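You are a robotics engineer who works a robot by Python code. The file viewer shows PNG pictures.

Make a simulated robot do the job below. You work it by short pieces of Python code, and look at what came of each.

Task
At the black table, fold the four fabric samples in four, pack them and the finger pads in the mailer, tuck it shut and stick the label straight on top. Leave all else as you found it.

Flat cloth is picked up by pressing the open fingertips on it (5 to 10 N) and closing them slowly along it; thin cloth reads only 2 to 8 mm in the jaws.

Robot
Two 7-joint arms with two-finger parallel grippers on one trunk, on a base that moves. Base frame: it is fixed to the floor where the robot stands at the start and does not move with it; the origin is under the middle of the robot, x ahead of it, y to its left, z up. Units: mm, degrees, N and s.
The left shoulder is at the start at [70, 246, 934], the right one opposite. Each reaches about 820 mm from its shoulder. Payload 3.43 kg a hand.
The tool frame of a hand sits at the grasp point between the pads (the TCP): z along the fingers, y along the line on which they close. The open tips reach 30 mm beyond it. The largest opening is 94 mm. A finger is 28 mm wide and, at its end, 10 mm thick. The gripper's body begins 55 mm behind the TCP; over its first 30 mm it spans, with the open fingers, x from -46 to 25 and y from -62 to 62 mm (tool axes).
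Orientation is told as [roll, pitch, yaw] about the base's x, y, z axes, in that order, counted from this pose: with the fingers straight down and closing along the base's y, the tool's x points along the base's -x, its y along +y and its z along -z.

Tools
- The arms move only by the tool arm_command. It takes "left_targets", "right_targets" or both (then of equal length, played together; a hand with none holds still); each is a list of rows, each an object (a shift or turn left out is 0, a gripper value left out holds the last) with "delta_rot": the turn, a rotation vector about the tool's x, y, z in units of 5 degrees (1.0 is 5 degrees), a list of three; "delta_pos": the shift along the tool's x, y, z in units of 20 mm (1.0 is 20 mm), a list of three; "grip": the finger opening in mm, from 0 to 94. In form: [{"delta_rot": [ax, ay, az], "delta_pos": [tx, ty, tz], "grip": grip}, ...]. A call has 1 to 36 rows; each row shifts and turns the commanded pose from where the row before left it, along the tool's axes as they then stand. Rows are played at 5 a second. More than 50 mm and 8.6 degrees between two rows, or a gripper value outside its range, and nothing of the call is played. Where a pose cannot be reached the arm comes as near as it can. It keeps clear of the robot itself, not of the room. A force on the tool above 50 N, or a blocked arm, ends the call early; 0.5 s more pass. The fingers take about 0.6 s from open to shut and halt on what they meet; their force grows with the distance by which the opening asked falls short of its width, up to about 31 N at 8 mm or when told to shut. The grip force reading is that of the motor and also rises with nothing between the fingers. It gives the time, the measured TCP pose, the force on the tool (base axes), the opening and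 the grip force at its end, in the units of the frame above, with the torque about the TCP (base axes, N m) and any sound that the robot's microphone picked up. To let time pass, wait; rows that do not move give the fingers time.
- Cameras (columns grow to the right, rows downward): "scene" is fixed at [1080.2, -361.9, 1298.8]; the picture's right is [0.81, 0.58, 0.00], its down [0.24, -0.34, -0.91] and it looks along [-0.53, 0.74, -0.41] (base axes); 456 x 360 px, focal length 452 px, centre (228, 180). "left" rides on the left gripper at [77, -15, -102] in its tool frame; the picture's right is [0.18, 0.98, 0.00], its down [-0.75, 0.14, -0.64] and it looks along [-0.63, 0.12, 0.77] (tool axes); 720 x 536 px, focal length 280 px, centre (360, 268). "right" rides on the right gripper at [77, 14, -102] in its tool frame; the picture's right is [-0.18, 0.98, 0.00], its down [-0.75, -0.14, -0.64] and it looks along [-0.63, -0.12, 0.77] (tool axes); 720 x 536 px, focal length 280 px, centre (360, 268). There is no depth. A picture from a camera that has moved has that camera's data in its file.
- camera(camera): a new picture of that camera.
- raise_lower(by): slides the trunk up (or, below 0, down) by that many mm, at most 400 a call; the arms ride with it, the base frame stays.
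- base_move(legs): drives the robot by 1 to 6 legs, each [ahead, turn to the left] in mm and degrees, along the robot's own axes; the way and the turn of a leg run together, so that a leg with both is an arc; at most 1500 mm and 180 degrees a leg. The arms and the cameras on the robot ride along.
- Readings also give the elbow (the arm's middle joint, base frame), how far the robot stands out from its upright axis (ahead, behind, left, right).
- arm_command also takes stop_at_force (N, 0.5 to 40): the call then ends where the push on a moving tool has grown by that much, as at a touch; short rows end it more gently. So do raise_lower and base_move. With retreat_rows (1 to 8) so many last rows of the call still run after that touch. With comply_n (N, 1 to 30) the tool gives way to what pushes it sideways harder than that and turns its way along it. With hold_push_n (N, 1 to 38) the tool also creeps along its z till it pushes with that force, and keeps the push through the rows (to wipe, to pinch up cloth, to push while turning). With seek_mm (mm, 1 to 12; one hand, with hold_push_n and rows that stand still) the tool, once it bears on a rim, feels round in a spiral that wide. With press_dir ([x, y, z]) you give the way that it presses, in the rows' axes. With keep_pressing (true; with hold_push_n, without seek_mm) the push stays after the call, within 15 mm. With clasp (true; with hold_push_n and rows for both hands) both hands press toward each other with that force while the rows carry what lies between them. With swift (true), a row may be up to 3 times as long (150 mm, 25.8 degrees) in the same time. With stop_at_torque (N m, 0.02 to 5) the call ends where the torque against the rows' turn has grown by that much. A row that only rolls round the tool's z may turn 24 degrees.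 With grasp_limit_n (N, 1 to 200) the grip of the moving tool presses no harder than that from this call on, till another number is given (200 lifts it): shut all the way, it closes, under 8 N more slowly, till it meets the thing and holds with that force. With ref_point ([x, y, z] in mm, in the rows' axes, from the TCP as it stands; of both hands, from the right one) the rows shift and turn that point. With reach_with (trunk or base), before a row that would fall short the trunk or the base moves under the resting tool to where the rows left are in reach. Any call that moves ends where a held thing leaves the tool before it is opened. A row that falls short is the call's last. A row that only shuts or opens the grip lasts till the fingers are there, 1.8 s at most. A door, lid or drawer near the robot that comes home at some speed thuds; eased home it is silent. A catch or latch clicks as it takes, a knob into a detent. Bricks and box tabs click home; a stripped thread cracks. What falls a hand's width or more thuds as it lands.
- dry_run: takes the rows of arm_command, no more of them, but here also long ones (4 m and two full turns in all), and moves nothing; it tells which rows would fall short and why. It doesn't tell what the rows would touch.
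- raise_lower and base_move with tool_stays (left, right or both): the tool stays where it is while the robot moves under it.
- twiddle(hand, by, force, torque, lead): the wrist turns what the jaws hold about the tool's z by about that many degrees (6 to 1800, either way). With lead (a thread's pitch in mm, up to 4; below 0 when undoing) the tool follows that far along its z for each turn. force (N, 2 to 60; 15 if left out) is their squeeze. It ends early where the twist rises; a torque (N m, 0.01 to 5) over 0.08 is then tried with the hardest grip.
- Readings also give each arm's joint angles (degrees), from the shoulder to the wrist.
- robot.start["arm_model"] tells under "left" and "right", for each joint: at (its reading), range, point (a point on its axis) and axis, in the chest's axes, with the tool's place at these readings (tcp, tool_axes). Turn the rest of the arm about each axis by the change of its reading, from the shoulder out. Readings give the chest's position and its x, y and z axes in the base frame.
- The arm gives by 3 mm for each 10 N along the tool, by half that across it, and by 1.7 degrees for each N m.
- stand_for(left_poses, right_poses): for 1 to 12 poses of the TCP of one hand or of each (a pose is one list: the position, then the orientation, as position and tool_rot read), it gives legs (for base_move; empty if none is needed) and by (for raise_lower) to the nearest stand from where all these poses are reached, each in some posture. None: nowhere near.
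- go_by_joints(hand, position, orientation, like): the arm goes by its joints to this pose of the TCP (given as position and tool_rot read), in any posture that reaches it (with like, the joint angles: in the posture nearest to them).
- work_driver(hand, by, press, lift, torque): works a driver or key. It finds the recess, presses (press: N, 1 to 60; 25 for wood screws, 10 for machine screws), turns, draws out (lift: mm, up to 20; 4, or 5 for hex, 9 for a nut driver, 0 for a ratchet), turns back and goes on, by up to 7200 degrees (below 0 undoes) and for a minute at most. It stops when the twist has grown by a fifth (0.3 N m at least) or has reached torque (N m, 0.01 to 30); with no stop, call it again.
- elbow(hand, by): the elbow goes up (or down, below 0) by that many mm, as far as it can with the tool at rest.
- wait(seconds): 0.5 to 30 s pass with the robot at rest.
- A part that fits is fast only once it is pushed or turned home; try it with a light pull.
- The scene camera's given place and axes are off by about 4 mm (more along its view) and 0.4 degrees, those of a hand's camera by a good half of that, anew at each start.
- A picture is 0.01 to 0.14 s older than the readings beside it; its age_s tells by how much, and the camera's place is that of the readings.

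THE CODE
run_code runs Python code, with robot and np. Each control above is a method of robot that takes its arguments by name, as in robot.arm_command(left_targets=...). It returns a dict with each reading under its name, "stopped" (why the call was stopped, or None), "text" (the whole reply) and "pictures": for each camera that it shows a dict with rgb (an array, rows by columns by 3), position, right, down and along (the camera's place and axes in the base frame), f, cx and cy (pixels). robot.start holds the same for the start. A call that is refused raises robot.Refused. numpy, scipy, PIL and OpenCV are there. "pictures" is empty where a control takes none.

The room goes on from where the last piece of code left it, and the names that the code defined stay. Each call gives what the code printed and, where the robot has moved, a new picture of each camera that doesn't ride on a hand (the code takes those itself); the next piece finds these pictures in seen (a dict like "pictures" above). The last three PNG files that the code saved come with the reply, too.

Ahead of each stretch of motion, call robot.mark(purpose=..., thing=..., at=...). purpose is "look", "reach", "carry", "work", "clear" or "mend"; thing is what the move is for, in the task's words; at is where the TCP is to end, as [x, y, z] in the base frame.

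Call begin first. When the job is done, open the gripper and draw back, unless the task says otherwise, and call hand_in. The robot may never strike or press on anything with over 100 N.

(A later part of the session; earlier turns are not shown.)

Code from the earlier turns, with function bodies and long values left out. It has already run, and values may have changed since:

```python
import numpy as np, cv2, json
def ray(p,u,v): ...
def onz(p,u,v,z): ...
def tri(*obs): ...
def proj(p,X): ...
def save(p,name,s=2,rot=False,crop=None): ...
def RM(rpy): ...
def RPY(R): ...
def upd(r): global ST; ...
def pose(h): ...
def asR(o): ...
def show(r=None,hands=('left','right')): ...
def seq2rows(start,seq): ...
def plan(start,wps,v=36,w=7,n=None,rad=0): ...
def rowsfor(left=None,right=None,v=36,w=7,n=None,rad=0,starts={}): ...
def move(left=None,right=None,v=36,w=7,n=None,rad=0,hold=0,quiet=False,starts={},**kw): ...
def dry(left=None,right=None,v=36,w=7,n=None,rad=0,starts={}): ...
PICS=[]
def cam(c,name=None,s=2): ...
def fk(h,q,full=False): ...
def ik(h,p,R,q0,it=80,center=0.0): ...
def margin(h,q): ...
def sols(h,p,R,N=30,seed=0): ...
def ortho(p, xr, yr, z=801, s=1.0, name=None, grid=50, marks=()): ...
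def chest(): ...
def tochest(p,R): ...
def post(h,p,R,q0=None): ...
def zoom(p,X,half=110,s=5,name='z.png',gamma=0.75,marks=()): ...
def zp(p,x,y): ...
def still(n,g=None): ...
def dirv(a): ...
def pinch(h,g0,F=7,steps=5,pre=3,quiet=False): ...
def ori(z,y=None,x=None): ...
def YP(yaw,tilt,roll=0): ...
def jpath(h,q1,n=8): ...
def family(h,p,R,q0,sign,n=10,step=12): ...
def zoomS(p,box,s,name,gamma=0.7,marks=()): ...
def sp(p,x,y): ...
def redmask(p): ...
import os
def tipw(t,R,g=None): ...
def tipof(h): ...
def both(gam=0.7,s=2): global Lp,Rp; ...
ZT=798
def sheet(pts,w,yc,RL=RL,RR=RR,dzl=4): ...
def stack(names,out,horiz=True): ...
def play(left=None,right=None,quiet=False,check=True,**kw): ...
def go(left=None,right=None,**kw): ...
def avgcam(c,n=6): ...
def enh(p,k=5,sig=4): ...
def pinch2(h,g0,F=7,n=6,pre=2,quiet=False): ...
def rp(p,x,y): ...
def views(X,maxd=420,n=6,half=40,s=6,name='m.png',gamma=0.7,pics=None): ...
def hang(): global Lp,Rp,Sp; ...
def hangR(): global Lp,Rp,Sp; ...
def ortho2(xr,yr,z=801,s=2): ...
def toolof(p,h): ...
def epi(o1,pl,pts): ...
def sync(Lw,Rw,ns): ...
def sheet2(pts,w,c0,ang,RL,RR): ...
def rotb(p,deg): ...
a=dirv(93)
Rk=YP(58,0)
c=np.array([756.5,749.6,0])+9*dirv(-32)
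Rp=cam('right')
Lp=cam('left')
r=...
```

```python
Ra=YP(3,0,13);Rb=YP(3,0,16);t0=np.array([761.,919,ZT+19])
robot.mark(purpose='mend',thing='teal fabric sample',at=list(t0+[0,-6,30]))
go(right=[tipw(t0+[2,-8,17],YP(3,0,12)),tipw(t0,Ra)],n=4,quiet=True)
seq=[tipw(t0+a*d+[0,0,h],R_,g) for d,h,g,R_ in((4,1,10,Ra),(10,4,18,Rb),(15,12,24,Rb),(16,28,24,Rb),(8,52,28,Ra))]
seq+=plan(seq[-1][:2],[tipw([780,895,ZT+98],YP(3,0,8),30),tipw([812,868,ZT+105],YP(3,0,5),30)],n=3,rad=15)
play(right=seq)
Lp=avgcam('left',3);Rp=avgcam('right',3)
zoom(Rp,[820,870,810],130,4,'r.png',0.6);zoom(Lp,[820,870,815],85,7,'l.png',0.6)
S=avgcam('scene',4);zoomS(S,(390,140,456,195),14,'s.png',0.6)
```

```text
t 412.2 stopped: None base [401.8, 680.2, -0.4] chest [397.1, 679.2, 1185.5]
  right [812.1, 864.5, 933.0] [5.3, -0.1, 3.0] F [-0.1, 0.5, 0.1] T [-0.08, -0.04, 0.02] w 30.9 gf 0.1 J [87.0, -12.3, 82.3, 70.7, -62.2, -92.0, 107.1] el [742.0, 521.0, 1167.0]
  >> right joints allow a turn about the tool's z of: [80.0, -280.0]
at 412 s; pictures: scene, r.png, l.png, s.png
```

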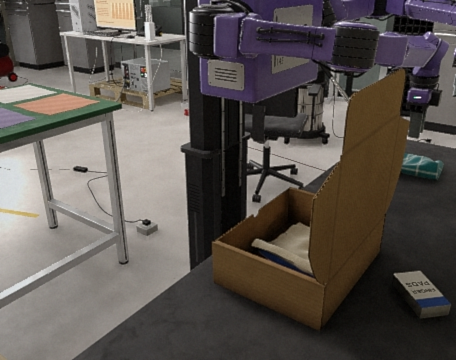

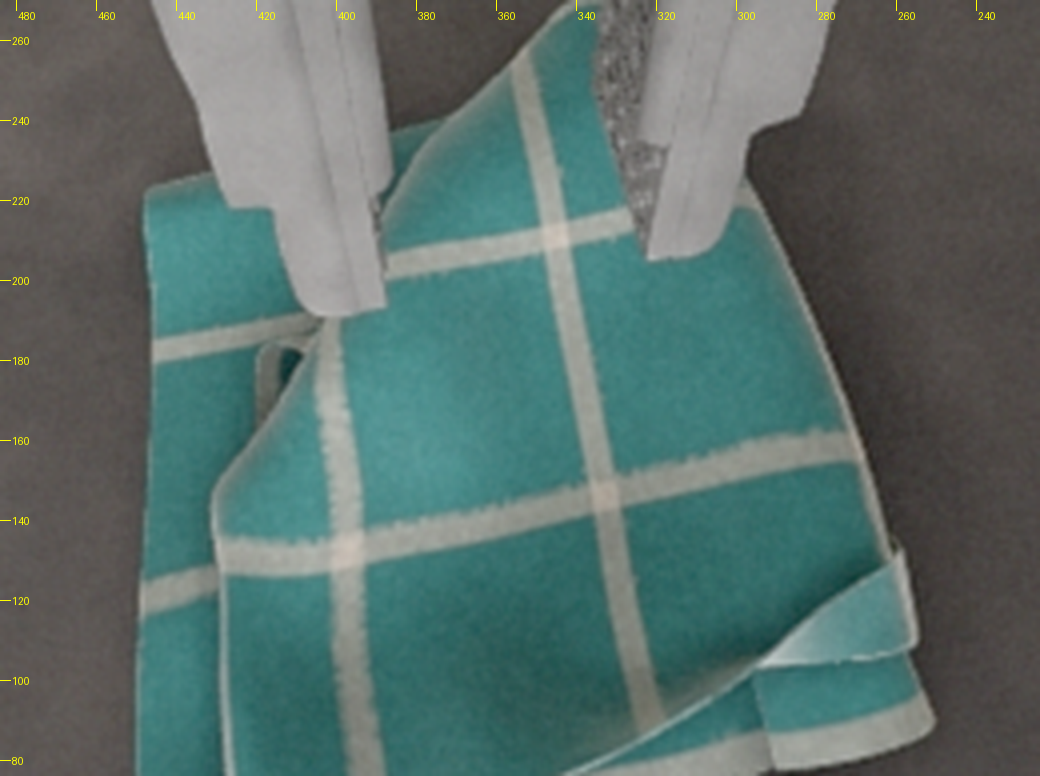

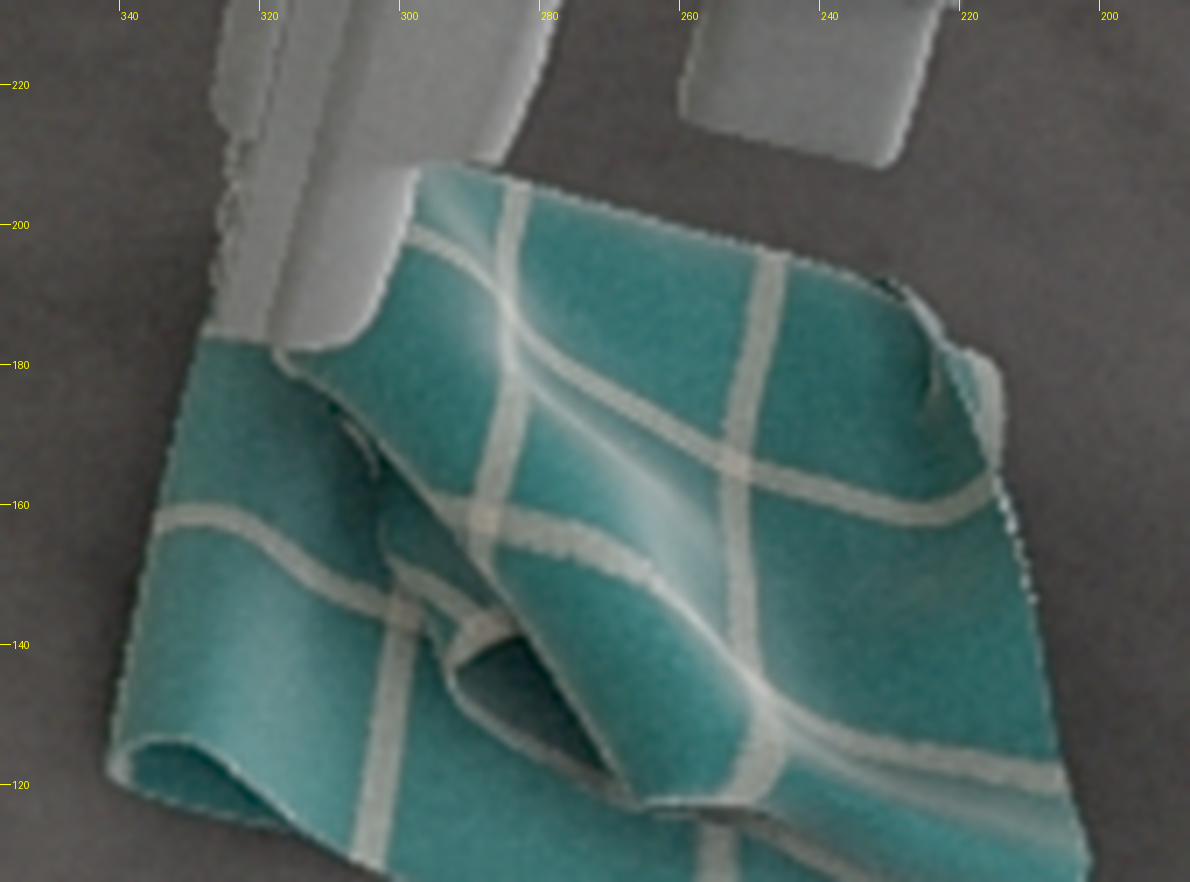

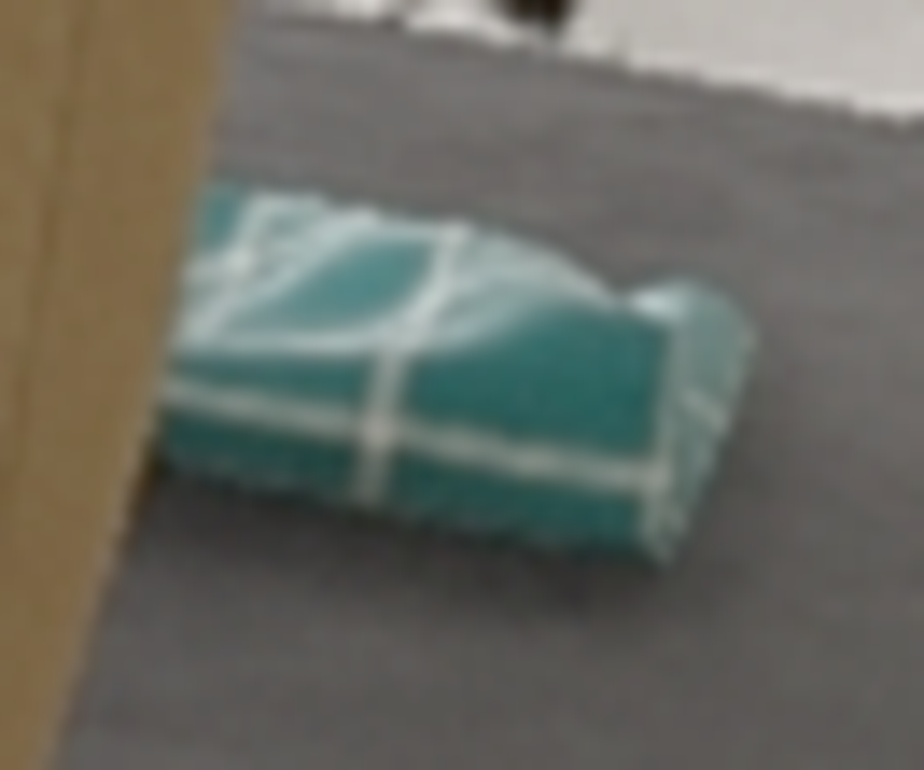

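```python
zoom(Rp,[785,905,810],85,6,'r.png',0.6);zoom(Lp,[790,915,810],60,9,'l.png',0.6)
ortho(Rp,(720,920),(770,970),808,4,'o.png',grid=20)
```

```text
at 412 s; pictures: r.png, l.png, o.png
```

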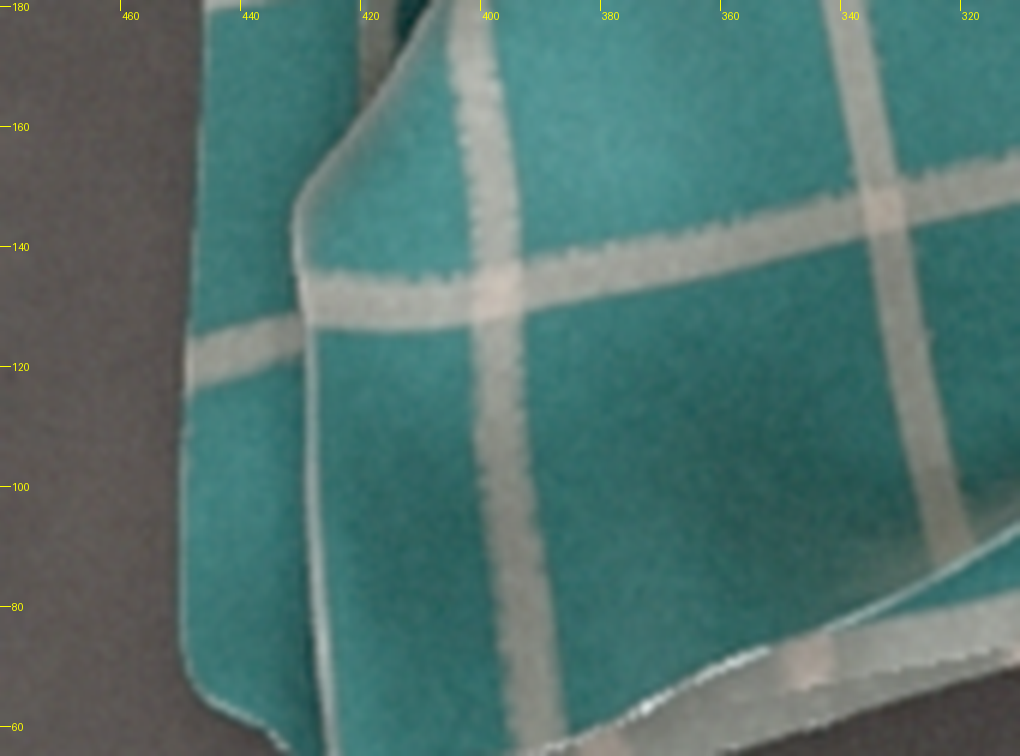

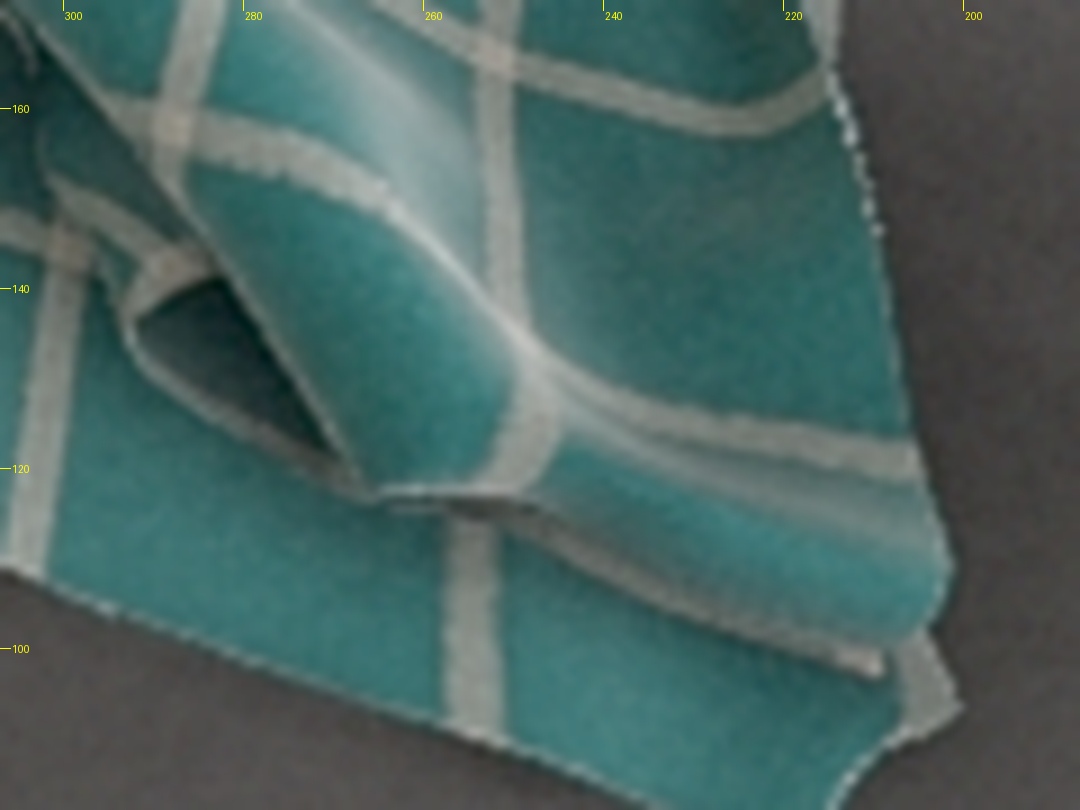

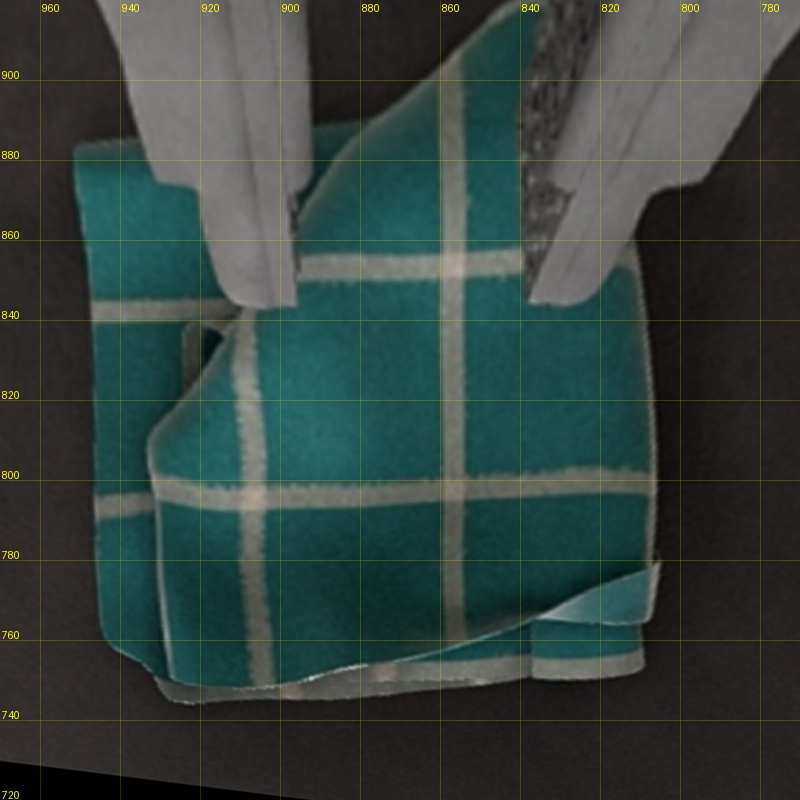

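```python
for n,(r_,l_) in dict(c=((497,303),(530,350)),ridge248=((305,300),(500,487)),L2=((190,368),(475,735)),foldend=((297,205),(372,497))).items(): print(n,tri(zp(Rp,*r_),zp(Lp,*l_)))
zoom(Rp,[755,925,810],45,10,'r.png',0.6)
```

```text
c (array([792.4, 906.9, 810.3]), [1.3, 1.3])
ridge248 (array([795.9, 930.2, 813.7]), [0.9, 0.9])
L2 (array([794.4, 949.7, 798.2]), [0.8, 0.8])
foldend (array([809. , 933.1, 808.7]), [1.2, 1.2])
at 412 s; pictures: r.png
```

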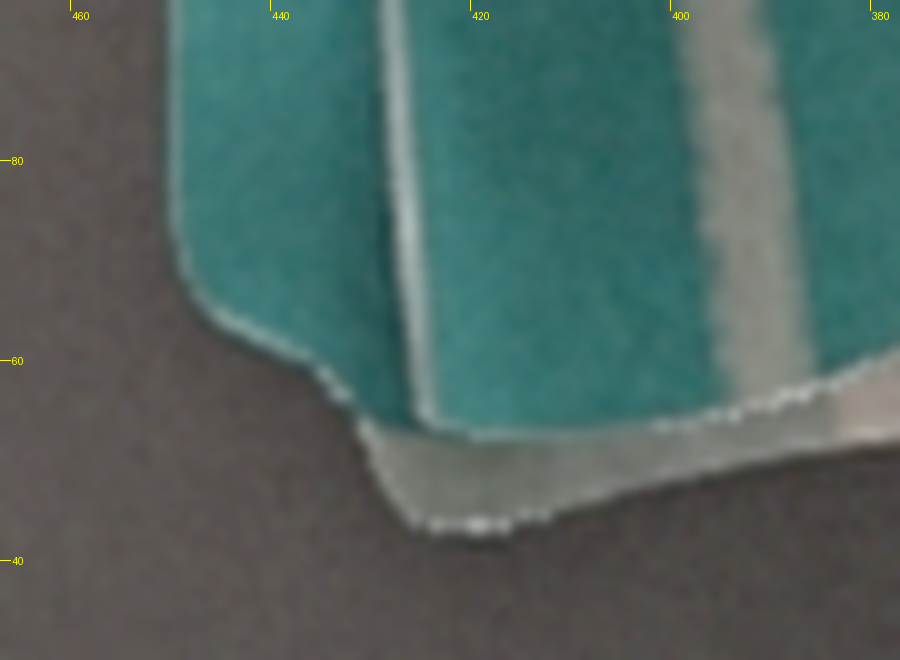

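```python
Rk=YP(2,0);c=np.array([765.,920,0])
Lw=[tipw([830,990,ZT+130],YP(-45,10),28),tipw(c+[0,3,ZT+60],YP(-5,0),28),tipw(c+[0,0,ZT+36],Rk,28)]
test=Lw+[tipw(c+[0,0,ZT+11],Rk),tipw([766,850,ZT+85],YP(25,0)),tipw([765,765,ZT+25],YP(55,0)),tipw([805,850,ZT+8],YP(65,0)),tipw([865,935,ZT+20],YP(5,0))]
dry(left=test,right=[tipw([815,640,ZT+125],YP(15,0),36)],v=60,w=12)
```

```text
left hand would fall short: row 11, 12, 13 (row 11: the arm would meet the other arm; short by 9.0 mm and 3.0 degrees; another posture of the arm reaches the last pose; with reach_with the robot looks for a place from which the rows are in reach)
at 412 s; pictures: scene
```

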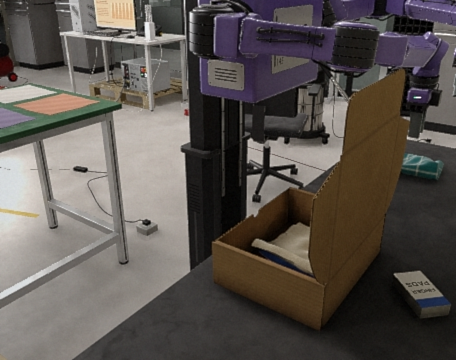

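```python
robot.mark(purpose='mend',thing='teal fabric sample',at=[765,920,ZT+66])
ls=plan(pose('left'),Lw,n=14,rad=20)
rs=plan(pose('right'),[tipw([815,610,ZT+130],YP(25,0),36)],n=9);rs+=[rs[-1]]*5
play(left=ls,right=rs)
dry(left=test[3:],v=40,w=8)
Lp=cam('left');zoom(Lp,[770,920,812],110,5,'l.png',0.6,marks=[[765,920,809],[765,934,809],[765,906,809]])
```

```text
t 415.5 stopped: None base [401.8, 680.2, -0.4] chest [396.8, 678.9, 1185.4]
  left [764.2, 919.1, 864.8] [-0.2, -0.1, 2.0] F [-0.5, 0.4, 0.7] T [-0.05, -0.08, 0.0] w 27.5 gf 0.1 J [110.6, 63.2, 42.5, 129.2, -81.5, -72.7, 87.6] el [616.0, 1174.0, 1217.0]
  right [814.6, 610.3, 958.6] [-0.1, 0.0, 24.7] F [0.2, 0.4, 0.1] T [-0.04, -0.01, 0.02] w 36.0 gf 0.0 J [91.8, 34.6, 82.1, 113.5, -60.6, -100.2, 84.9] el [720.0, 291.0, 1189.1]
  >> left joints allow a turn about the tool's z of: [260.0, -90.0]
  >> right joints allow a turn about the tool's z of: [160.0, -290.0]
every row is in reach
at 416 s; pictures: scene, l.png
```

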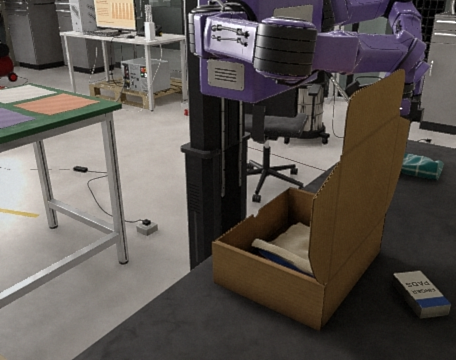

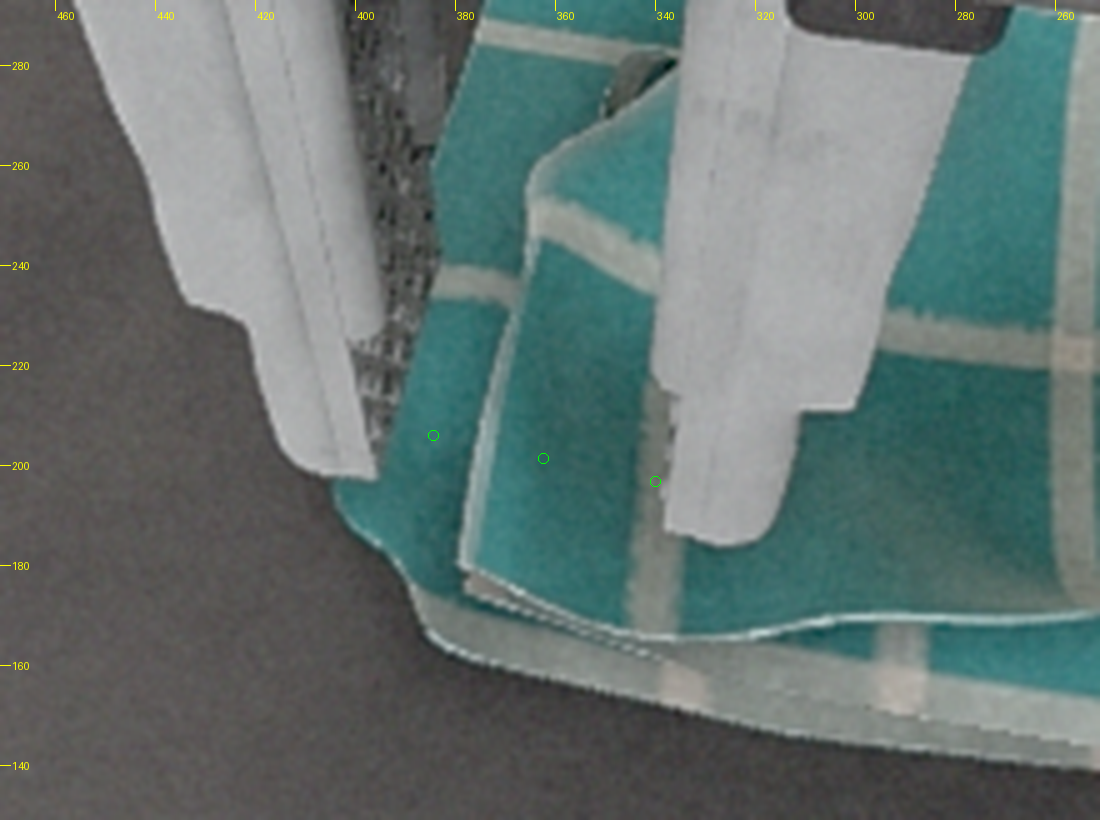

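```python
print(tri(zp(Rp,420,425),zp(Lp,462,567)))
R2=avgcam('right',3);zoom(R2,[790,890,812],60,9,'r.png',0.6)
for z in (803,808,813,818,823): print(z,onz(*zp(Lp,462,567),z).round(1),onz(*zp(Lp,465,592),z).round(1))
P={p['id']:p for p in PICS}
print([(p['id'],np.round(p['position'])) for p in PICS[-8:]])
```

```text
(array([750. , 926.8, 808.4]), [0.6, 0.6])
803 [751.8 927.1 803. ] [749.  925.9 803. ]
808 [749.9 926.3 808. ] [747.1 925.2 808. ]
813 [747.9 925.5 813. ] [745.2 924.4 813. ]
818 [746.  924.8 818. ] [743.3 923.7 818. ]
823 [744. 924. 823.] [741.5 923.  823. ]
[(203, array([ 713.,  728., 1041.])), (204, array([711., 687., 937.])), (205, array([ 854., 1142., 1076.])), (206, array([697., 727., 990.])), (207, array([ 854., 1142., 1076.])), (208, array([ 854., 1142., 1076.])), (209, array([691., 880., 987.])), (210, array([688., 902., 967.]))]
at 416 s; pictures: r.png
```

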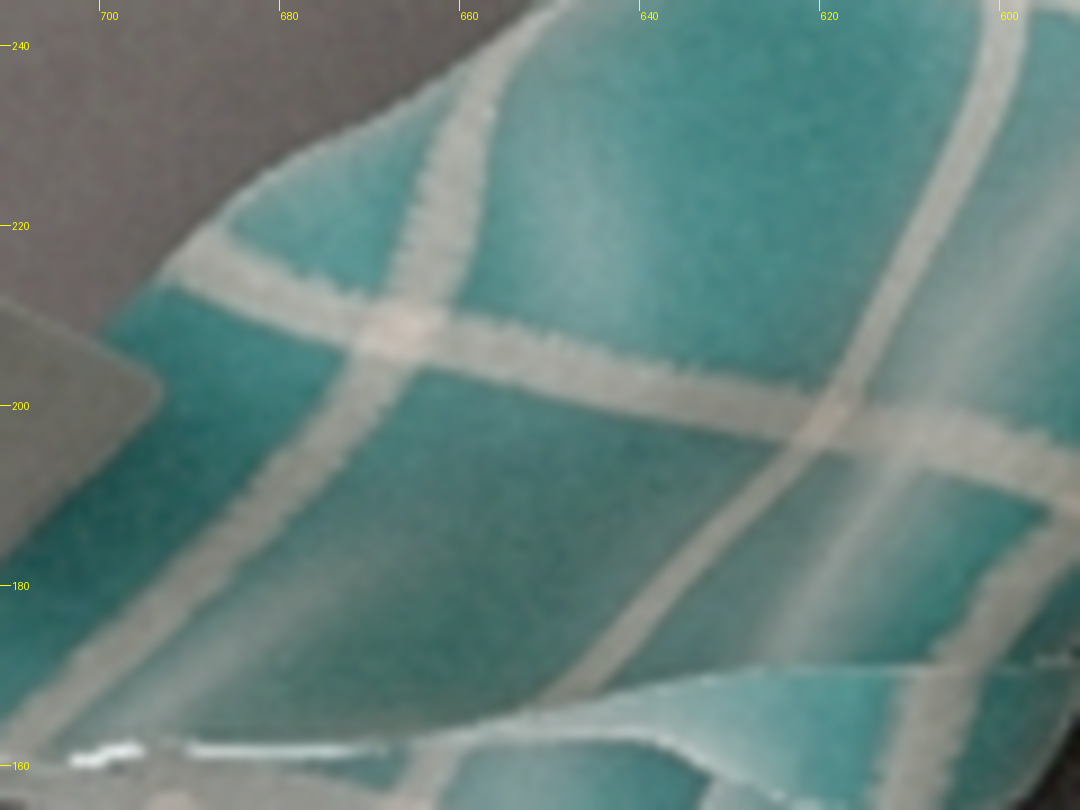

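```python
q=P[208];zoom(q,[790,915,810],60,9,'t.png');os.remove('t.png')
print('crest',tri(zp(q,950,570),zp(Lp,462,567),zp(Rp,420,425)))
print('crestB',tri(zp(q,930,625),zp(Lp,462,567)))
print('L3 corner',tri(zp(q,882,672),zp(Lp,465,592)))
print('L2 edge',tri(zp(q,962,708),zp(Lp,432,640)))
print('crest248',tri(zp(q,500,487),zp(Lp,530,215)))
print('245 near edge',tri(zp(q,915,460),zp(Lp,650,637)))
print('cross',tri(zp(q,530,350),zp(R2,400,335)))
```

```text
crest (array([748.3, 924.8, 816.6]), [0.8, 1.7, 1.4])
crestB (array([748.9, 926.1, 810.1]), [0.2, 0.2])
L3 corner (array([750.4, 926.2, 799.7]), [0.2, 0.2])
L2 edge (array([743.1, 928.4, 801.5]), [0.0, 0.0])
crest248 (array([795.8, 929.8, 814.2]), [1.3, 1.3])
245 near edge (array([746.9, 903.2, 807.9]), [0.2, 0.2])
cross (array([792.3, 910.6, 813.7]), [0.5, 0.5])
at 416 s; pictures: none, as the robot has not moved
```

```python
c=np.array([761.,920,0])
go(left=[(c+[0,0,836.5],Rk,26)],v=14,quiet=True)
r=upd(robot.arm_command(left_targets=[dict(delta_pos=[0.002*(-1)**i,0,0],grip=g) for i,g in enumerate((18,10,0,0))]+still(1,0)));show(r,['left'])
r=go(left=[tipw(c+[0,-4,ZT+30],Rk),tipw(c+[1,-18,ZT+55],YP(5,0))],v=14,rad=8)
Lp=cam('left');Rp=cam('right');zoom(Lp,tipof('left'),130,4,'l.png',0.6);zoom(Rp,[790,860,830],100,5,'r.png',0.6)
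```

```text
t 422.9 stopped: None base [401.8, 680.2, -0.4] chest [396.9, 679.1, 1185.4]
  left [760.7, 920.7, 836.3] [0.2, 0.2, 1.8] F [0.0, 0.1, 0.8] T [-0.01, -0.01, 0.02] w 2.4 gf 10.6 J [106.7, 60.8, 41.1, 127.1, -86.3, -68.5, 88.0] el [627.0, 1167.0, 1210.0]
  >> left joints allow a turn about the tool's z of: [260.0, -80.0]
t 424.2 stopped: None base [401.8, 680.2, -0.4] chest [396.9, 678.8, 1185.4]
  left [762.0, 901.4, 883.2] [-0.3, -0.2, 5.1] F [-0.3, 0.1, -0.1] T [-0.01, -0.04, 0.0] w 2.4 gf 10.3 J [114.2, 60.2, 42.3, 131.1, -78.4, -73.2, 93.9] el [625.0, 1166.0, 1231.0]
  >> left joints allow a turn about the tool's z of: [260.0, -80.0]
at 424 s; pictures: scene, l.png, r.png
```

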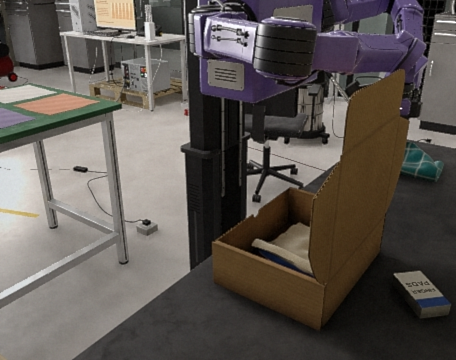

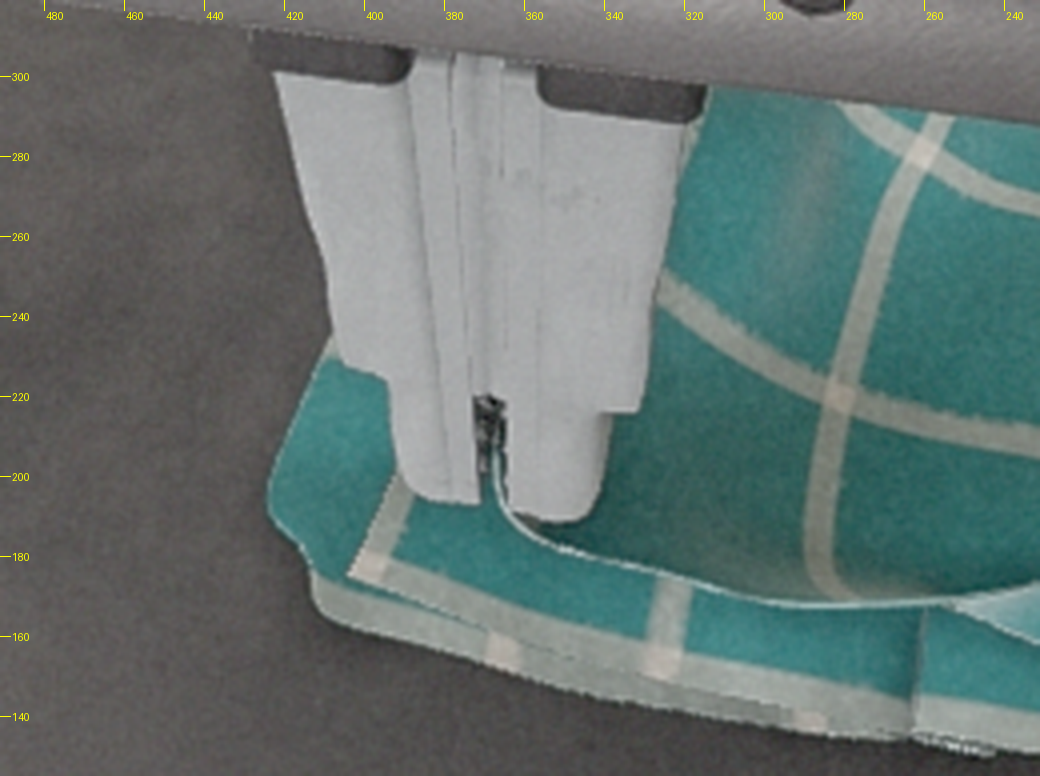

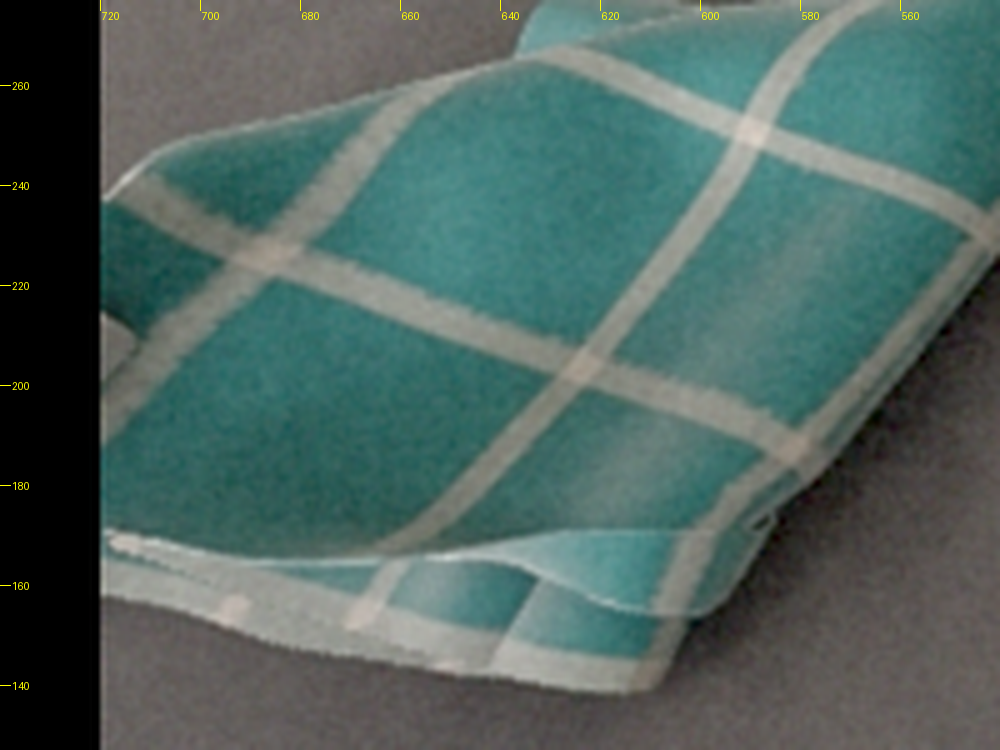

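```python
robot.mark(purpose='mend',thing='teal fabric sample',at=[760,756,ZT+54])
r=go(left=[tipw([763,850,ZT+95],YP(18,0)),tipw([763,788,ZT+96],YP(36,0)),tipw([761,762,ZT+55],YP(48,0)),tipw([760,757,ZT+24],YP(52,0))],v=20,rad=15)
Lp=cam('left');Rp=cam('right');zoom(Lp,[810,840,810],170,3,'l.png',0.6);zoom(Rp,[820,850,810],100,5,'r.png',0.6)
```

```text
t 426.9 stopped: None base [401.8, 680.2, -0.4] chest [396.9, 679.0, 1186.2]
  left [759.7, 757.7, 852.1] [0.3, -0.1, 51.9] F [-0.5, 0.0, 0.9] T [0.0, -0.07, 0.02] w 2.0 gf 10.5 J [107.1, 24.0, 48.1, 119.7, -76.0, -61.6, 159.5] el [736.0, 1021.0, 1248.0]
  >> left joints allow a turn about the tool's z of: [330.0, -70.0]
at 427 s; pictures: scene, l.png, r.png
```

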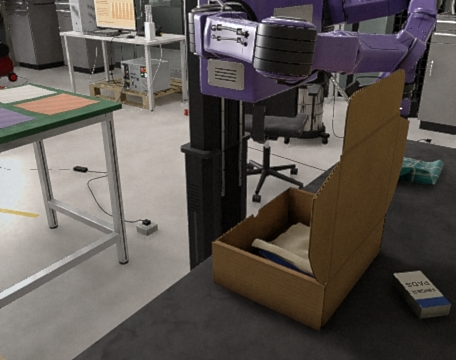

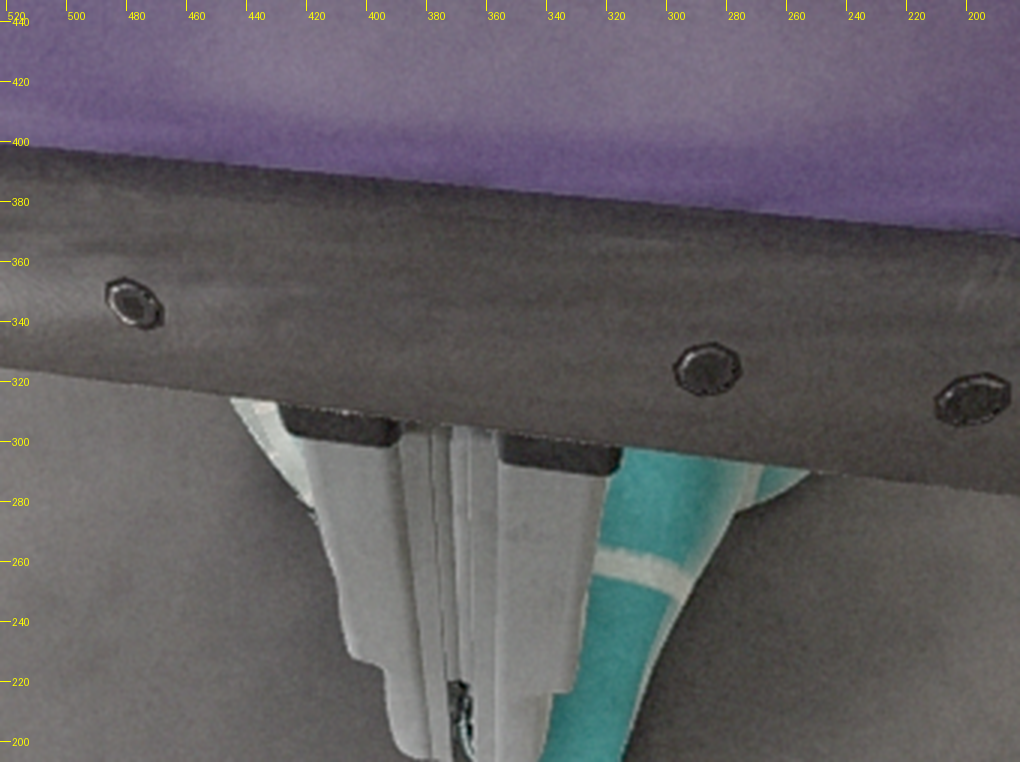

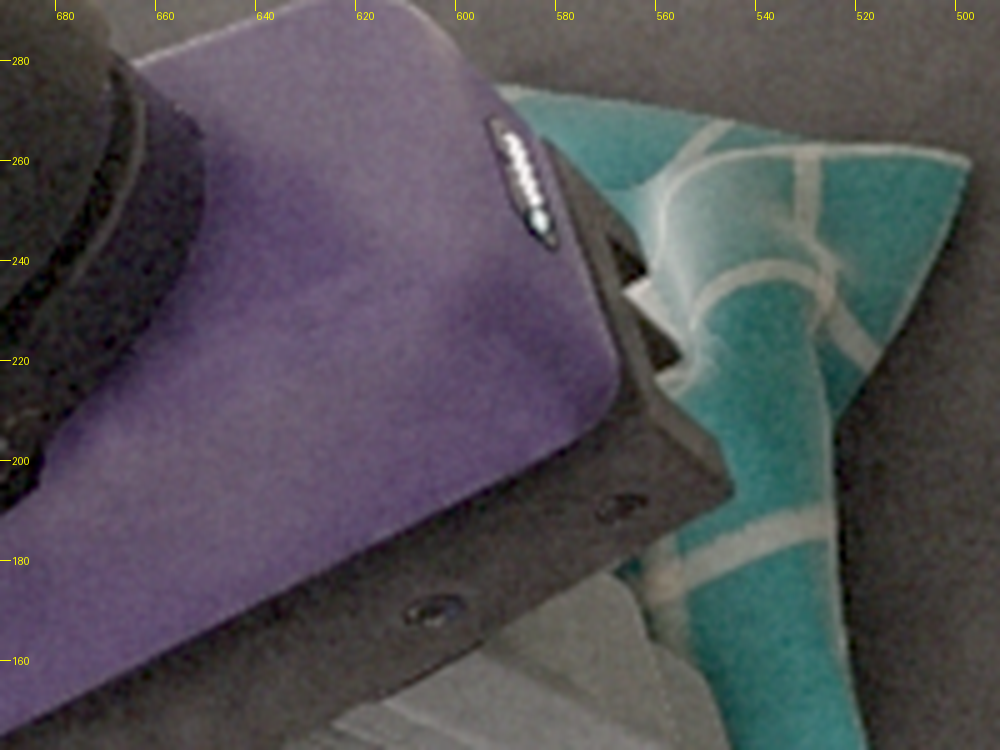

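```python
robot.mark(purpose='mend',thing='teal fabric sample',at=[800,858,ZT+115])
t0=tipof('left');R52=YP(52,0)
seq=[tipw(t0+d,R52,g) for d,g in(([0,0,0.5],10),([0,0,4],18),([0,0,16],22),([2,4,38],24))]
seq+=plan(seq[-1][:2],[tipw([778,800,ZT+88],YP(54,0),28),tipw([800,858,ZT+85],YP(56,0),28)],n=5,rad=15)
play(left=seq)
Lp=avgcam('left',3);Rp=avgcam('right',3);zoom(Lp,[805,850,810],150,4,'l.png',0.6);zoom(Rp,[810,840,810],110,5,'r.png',0.6)
ortho(Lp,(700,930),(710,970),806,3,'o.png',grid=20)
```

```text
t 429.4 stopped: None base [401.8, 680.2, -0.4] chest [397.0, 678.8, 1186.1]
  left [799.9, 858.6, 912.0] [-0.2, 0.3, 56.0] F [-0.1, 0.1, 0.5] T [0.0, -0.05, 0.02] w 28.6 gf 0.2 J [118.7, 46.2, 44.0, 123.8, -66.9, -69.3, 143.8] el [668.0, 1119.0, 1271.0]
  >> left joints allow a turn about the tool's z of: [320.0, -120.0]
at 429 s; pictures: scene, l.png, r.png, o.png
```

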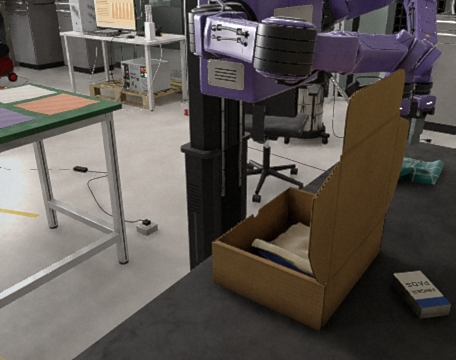

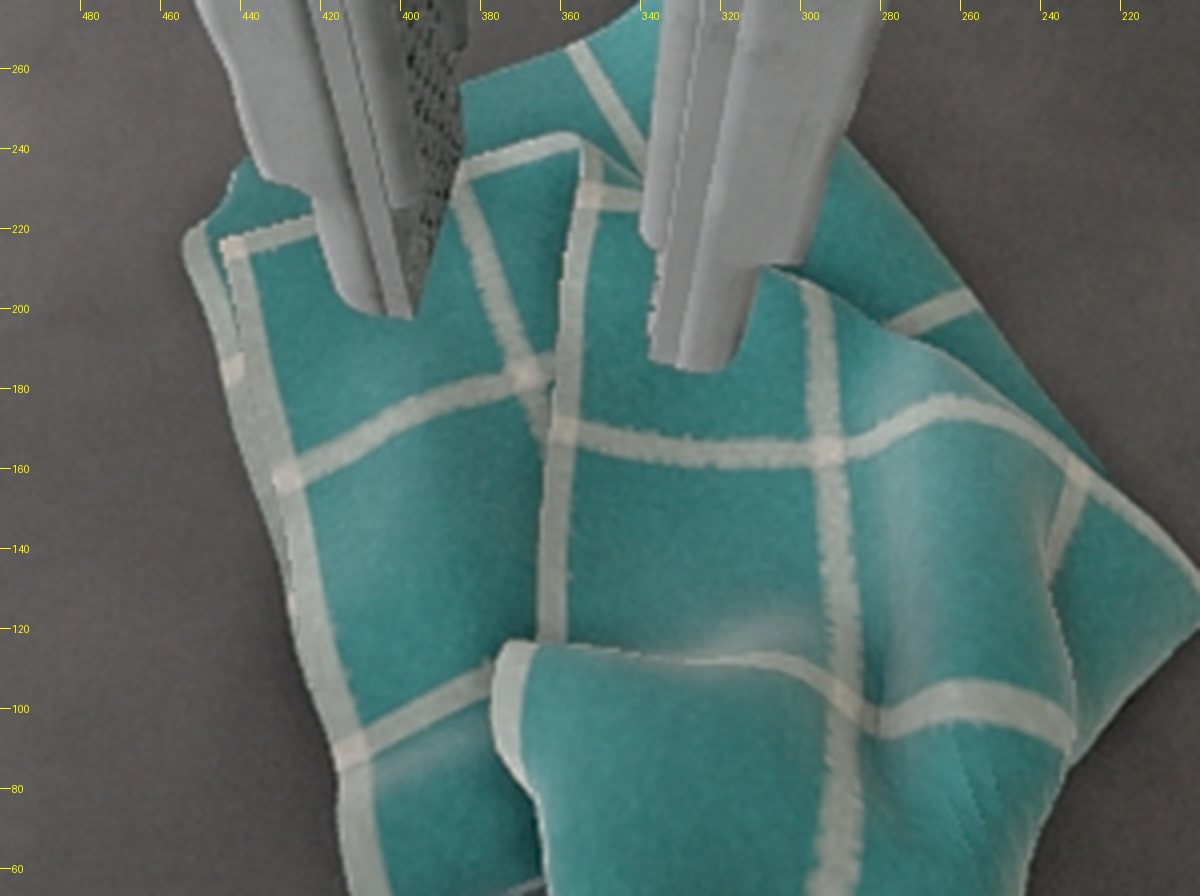

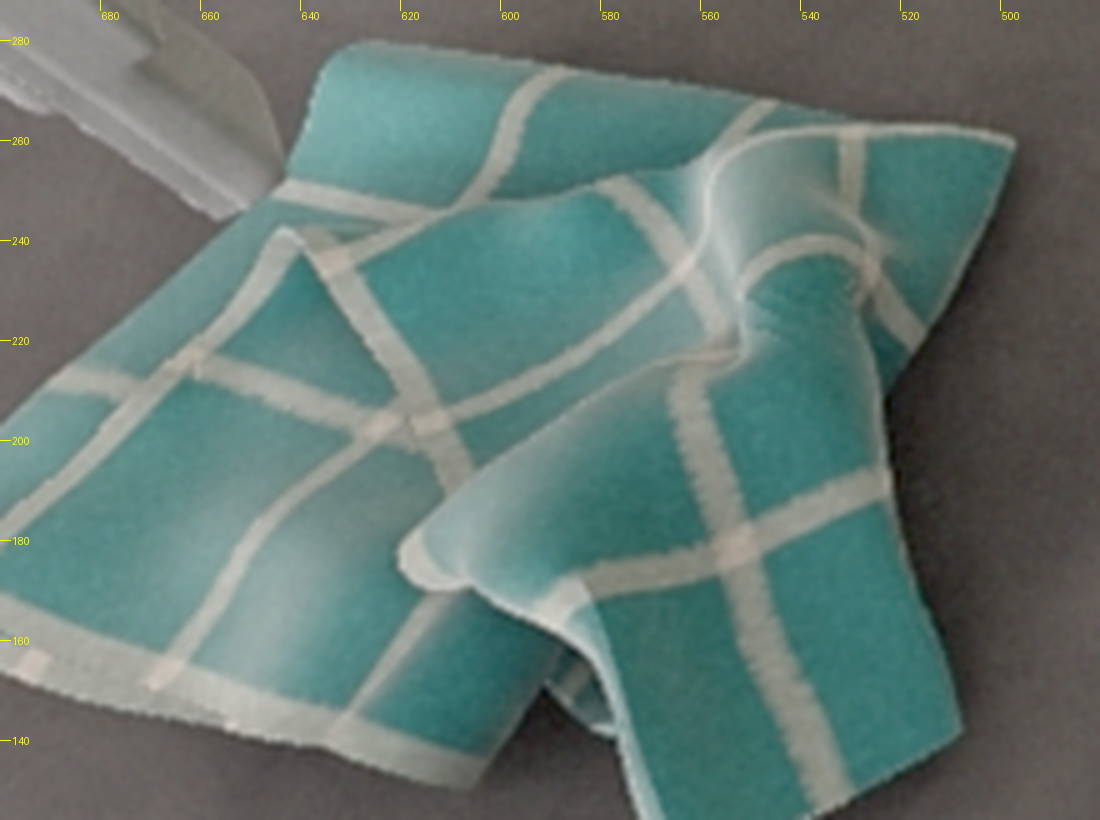

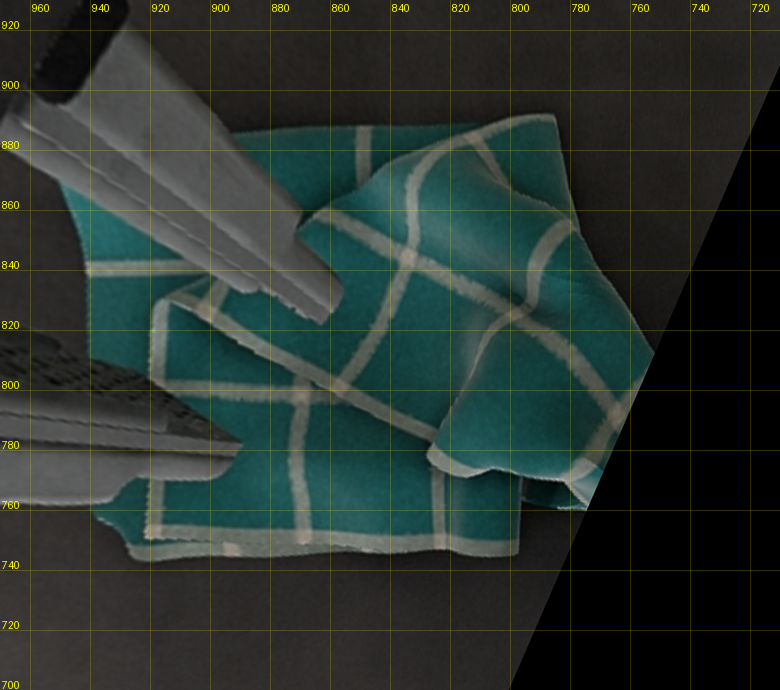

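```python
X,e=tri(zp(Lp,550,428),zp(Rp,414,432));print(X,e, tri(zp(Lp,828,452),zp(Rp,683,265)))
Rk=YP(61,0,1);c=np.array([X[0],X[1],0])+10.5*dirv(-29)-3*dirv(61)
robot.mark(purpose='mend',thing='teal fabric sample',at=[c[0],c[1],838])
go(left=[tipw(c+[0,0,ZT+35],Rk,30),tipw(c+[0,0,ZT+12],Rk,30)],v=20,rad=10,quiet=True)
Lp=cam('left');zoom(Lp,tipof('left'),80,4,'a.png',0.6)
r=pinch2('left',30,F=5)
Lp=cam('left');zoom(Lp,tipof('left'),80,4,'b.png',0.6);stack(['a.png','b.png'],'l.png')
```

```text
[797.6 854.3 817.4] [0.6, 0.6] (array([841.3, 831.3, 817.2]), [1.2, 1.2])
t 434.7 stopped: None base [401.8, 680.2, -0.4] chest [396.7, 678.8, 1186.2]
  left [806.1, 846.0, 832.9] [1.2, 0.1, 61.1] F [0.0, 0.4, 4.2] T [-0.06, -0.09, 0.02] w 0.0 gf 22.0 J [105.9, 38.0, 43.4, 115.0, -76.0, -61.4, 150.2] el [706.0, 1086.0, 1232.0]
  >> left joints allow a turn about the tool's z of: [320.0, -20.0]
at 435 s; pictures: scene, l.png
```

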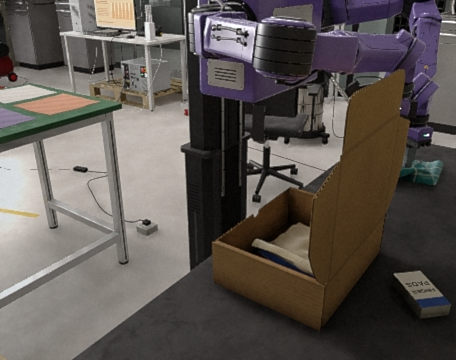

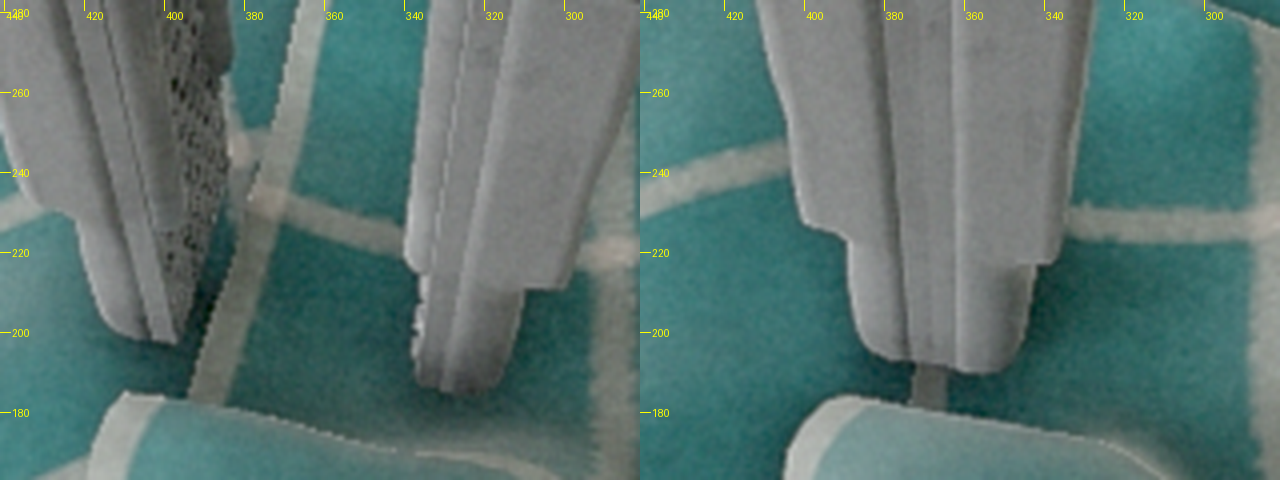

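```python
robot.mark(purpose='mend',thing='teal fabric sample',at=[812,850,ZT+75])
t0=tipof('left')
seq=plan(pose('left'),[tipw(t0+[0,0,18],YP(58,0))],n=1)+plan(tipw(t0+[0,0,18],YP(58,0))[:2],[tipw([808,848,ZT+48],YP(40,0),40),tipw([812,850,ZT+45],YP(-29,0),40)],n=11)
play(left=seq)
Lp=avgcam('left',2);Rp=avgcam('right',2);zoom(Lp,[805,850,810],130,4,'l.png',0.6);zoom(Rp,[810,840,810],110,5,'r.png',0.6)
```

```text
t 437.5 stopped: None base [401.8, 680.2, -0.4] chest [396.9, 679.0, 1184.2]
  left [811.5, 849.7, 871.7] [0.4, -0.3, -29.0] F [-0.3, 0.3, 0.2] T [-0.05, -0.06, 0.01] w 40.1 gf 0.1 J [106.4, 45.2, 50.6, 118.7, -73.8, -71.0, 61.6] el [686.0, 1113.0, 1228.0]
  >> left joints allow a turn about the tool's z of: [230.0, -200.0]
at 438 s; pictures: scene, l.png, r.png
```

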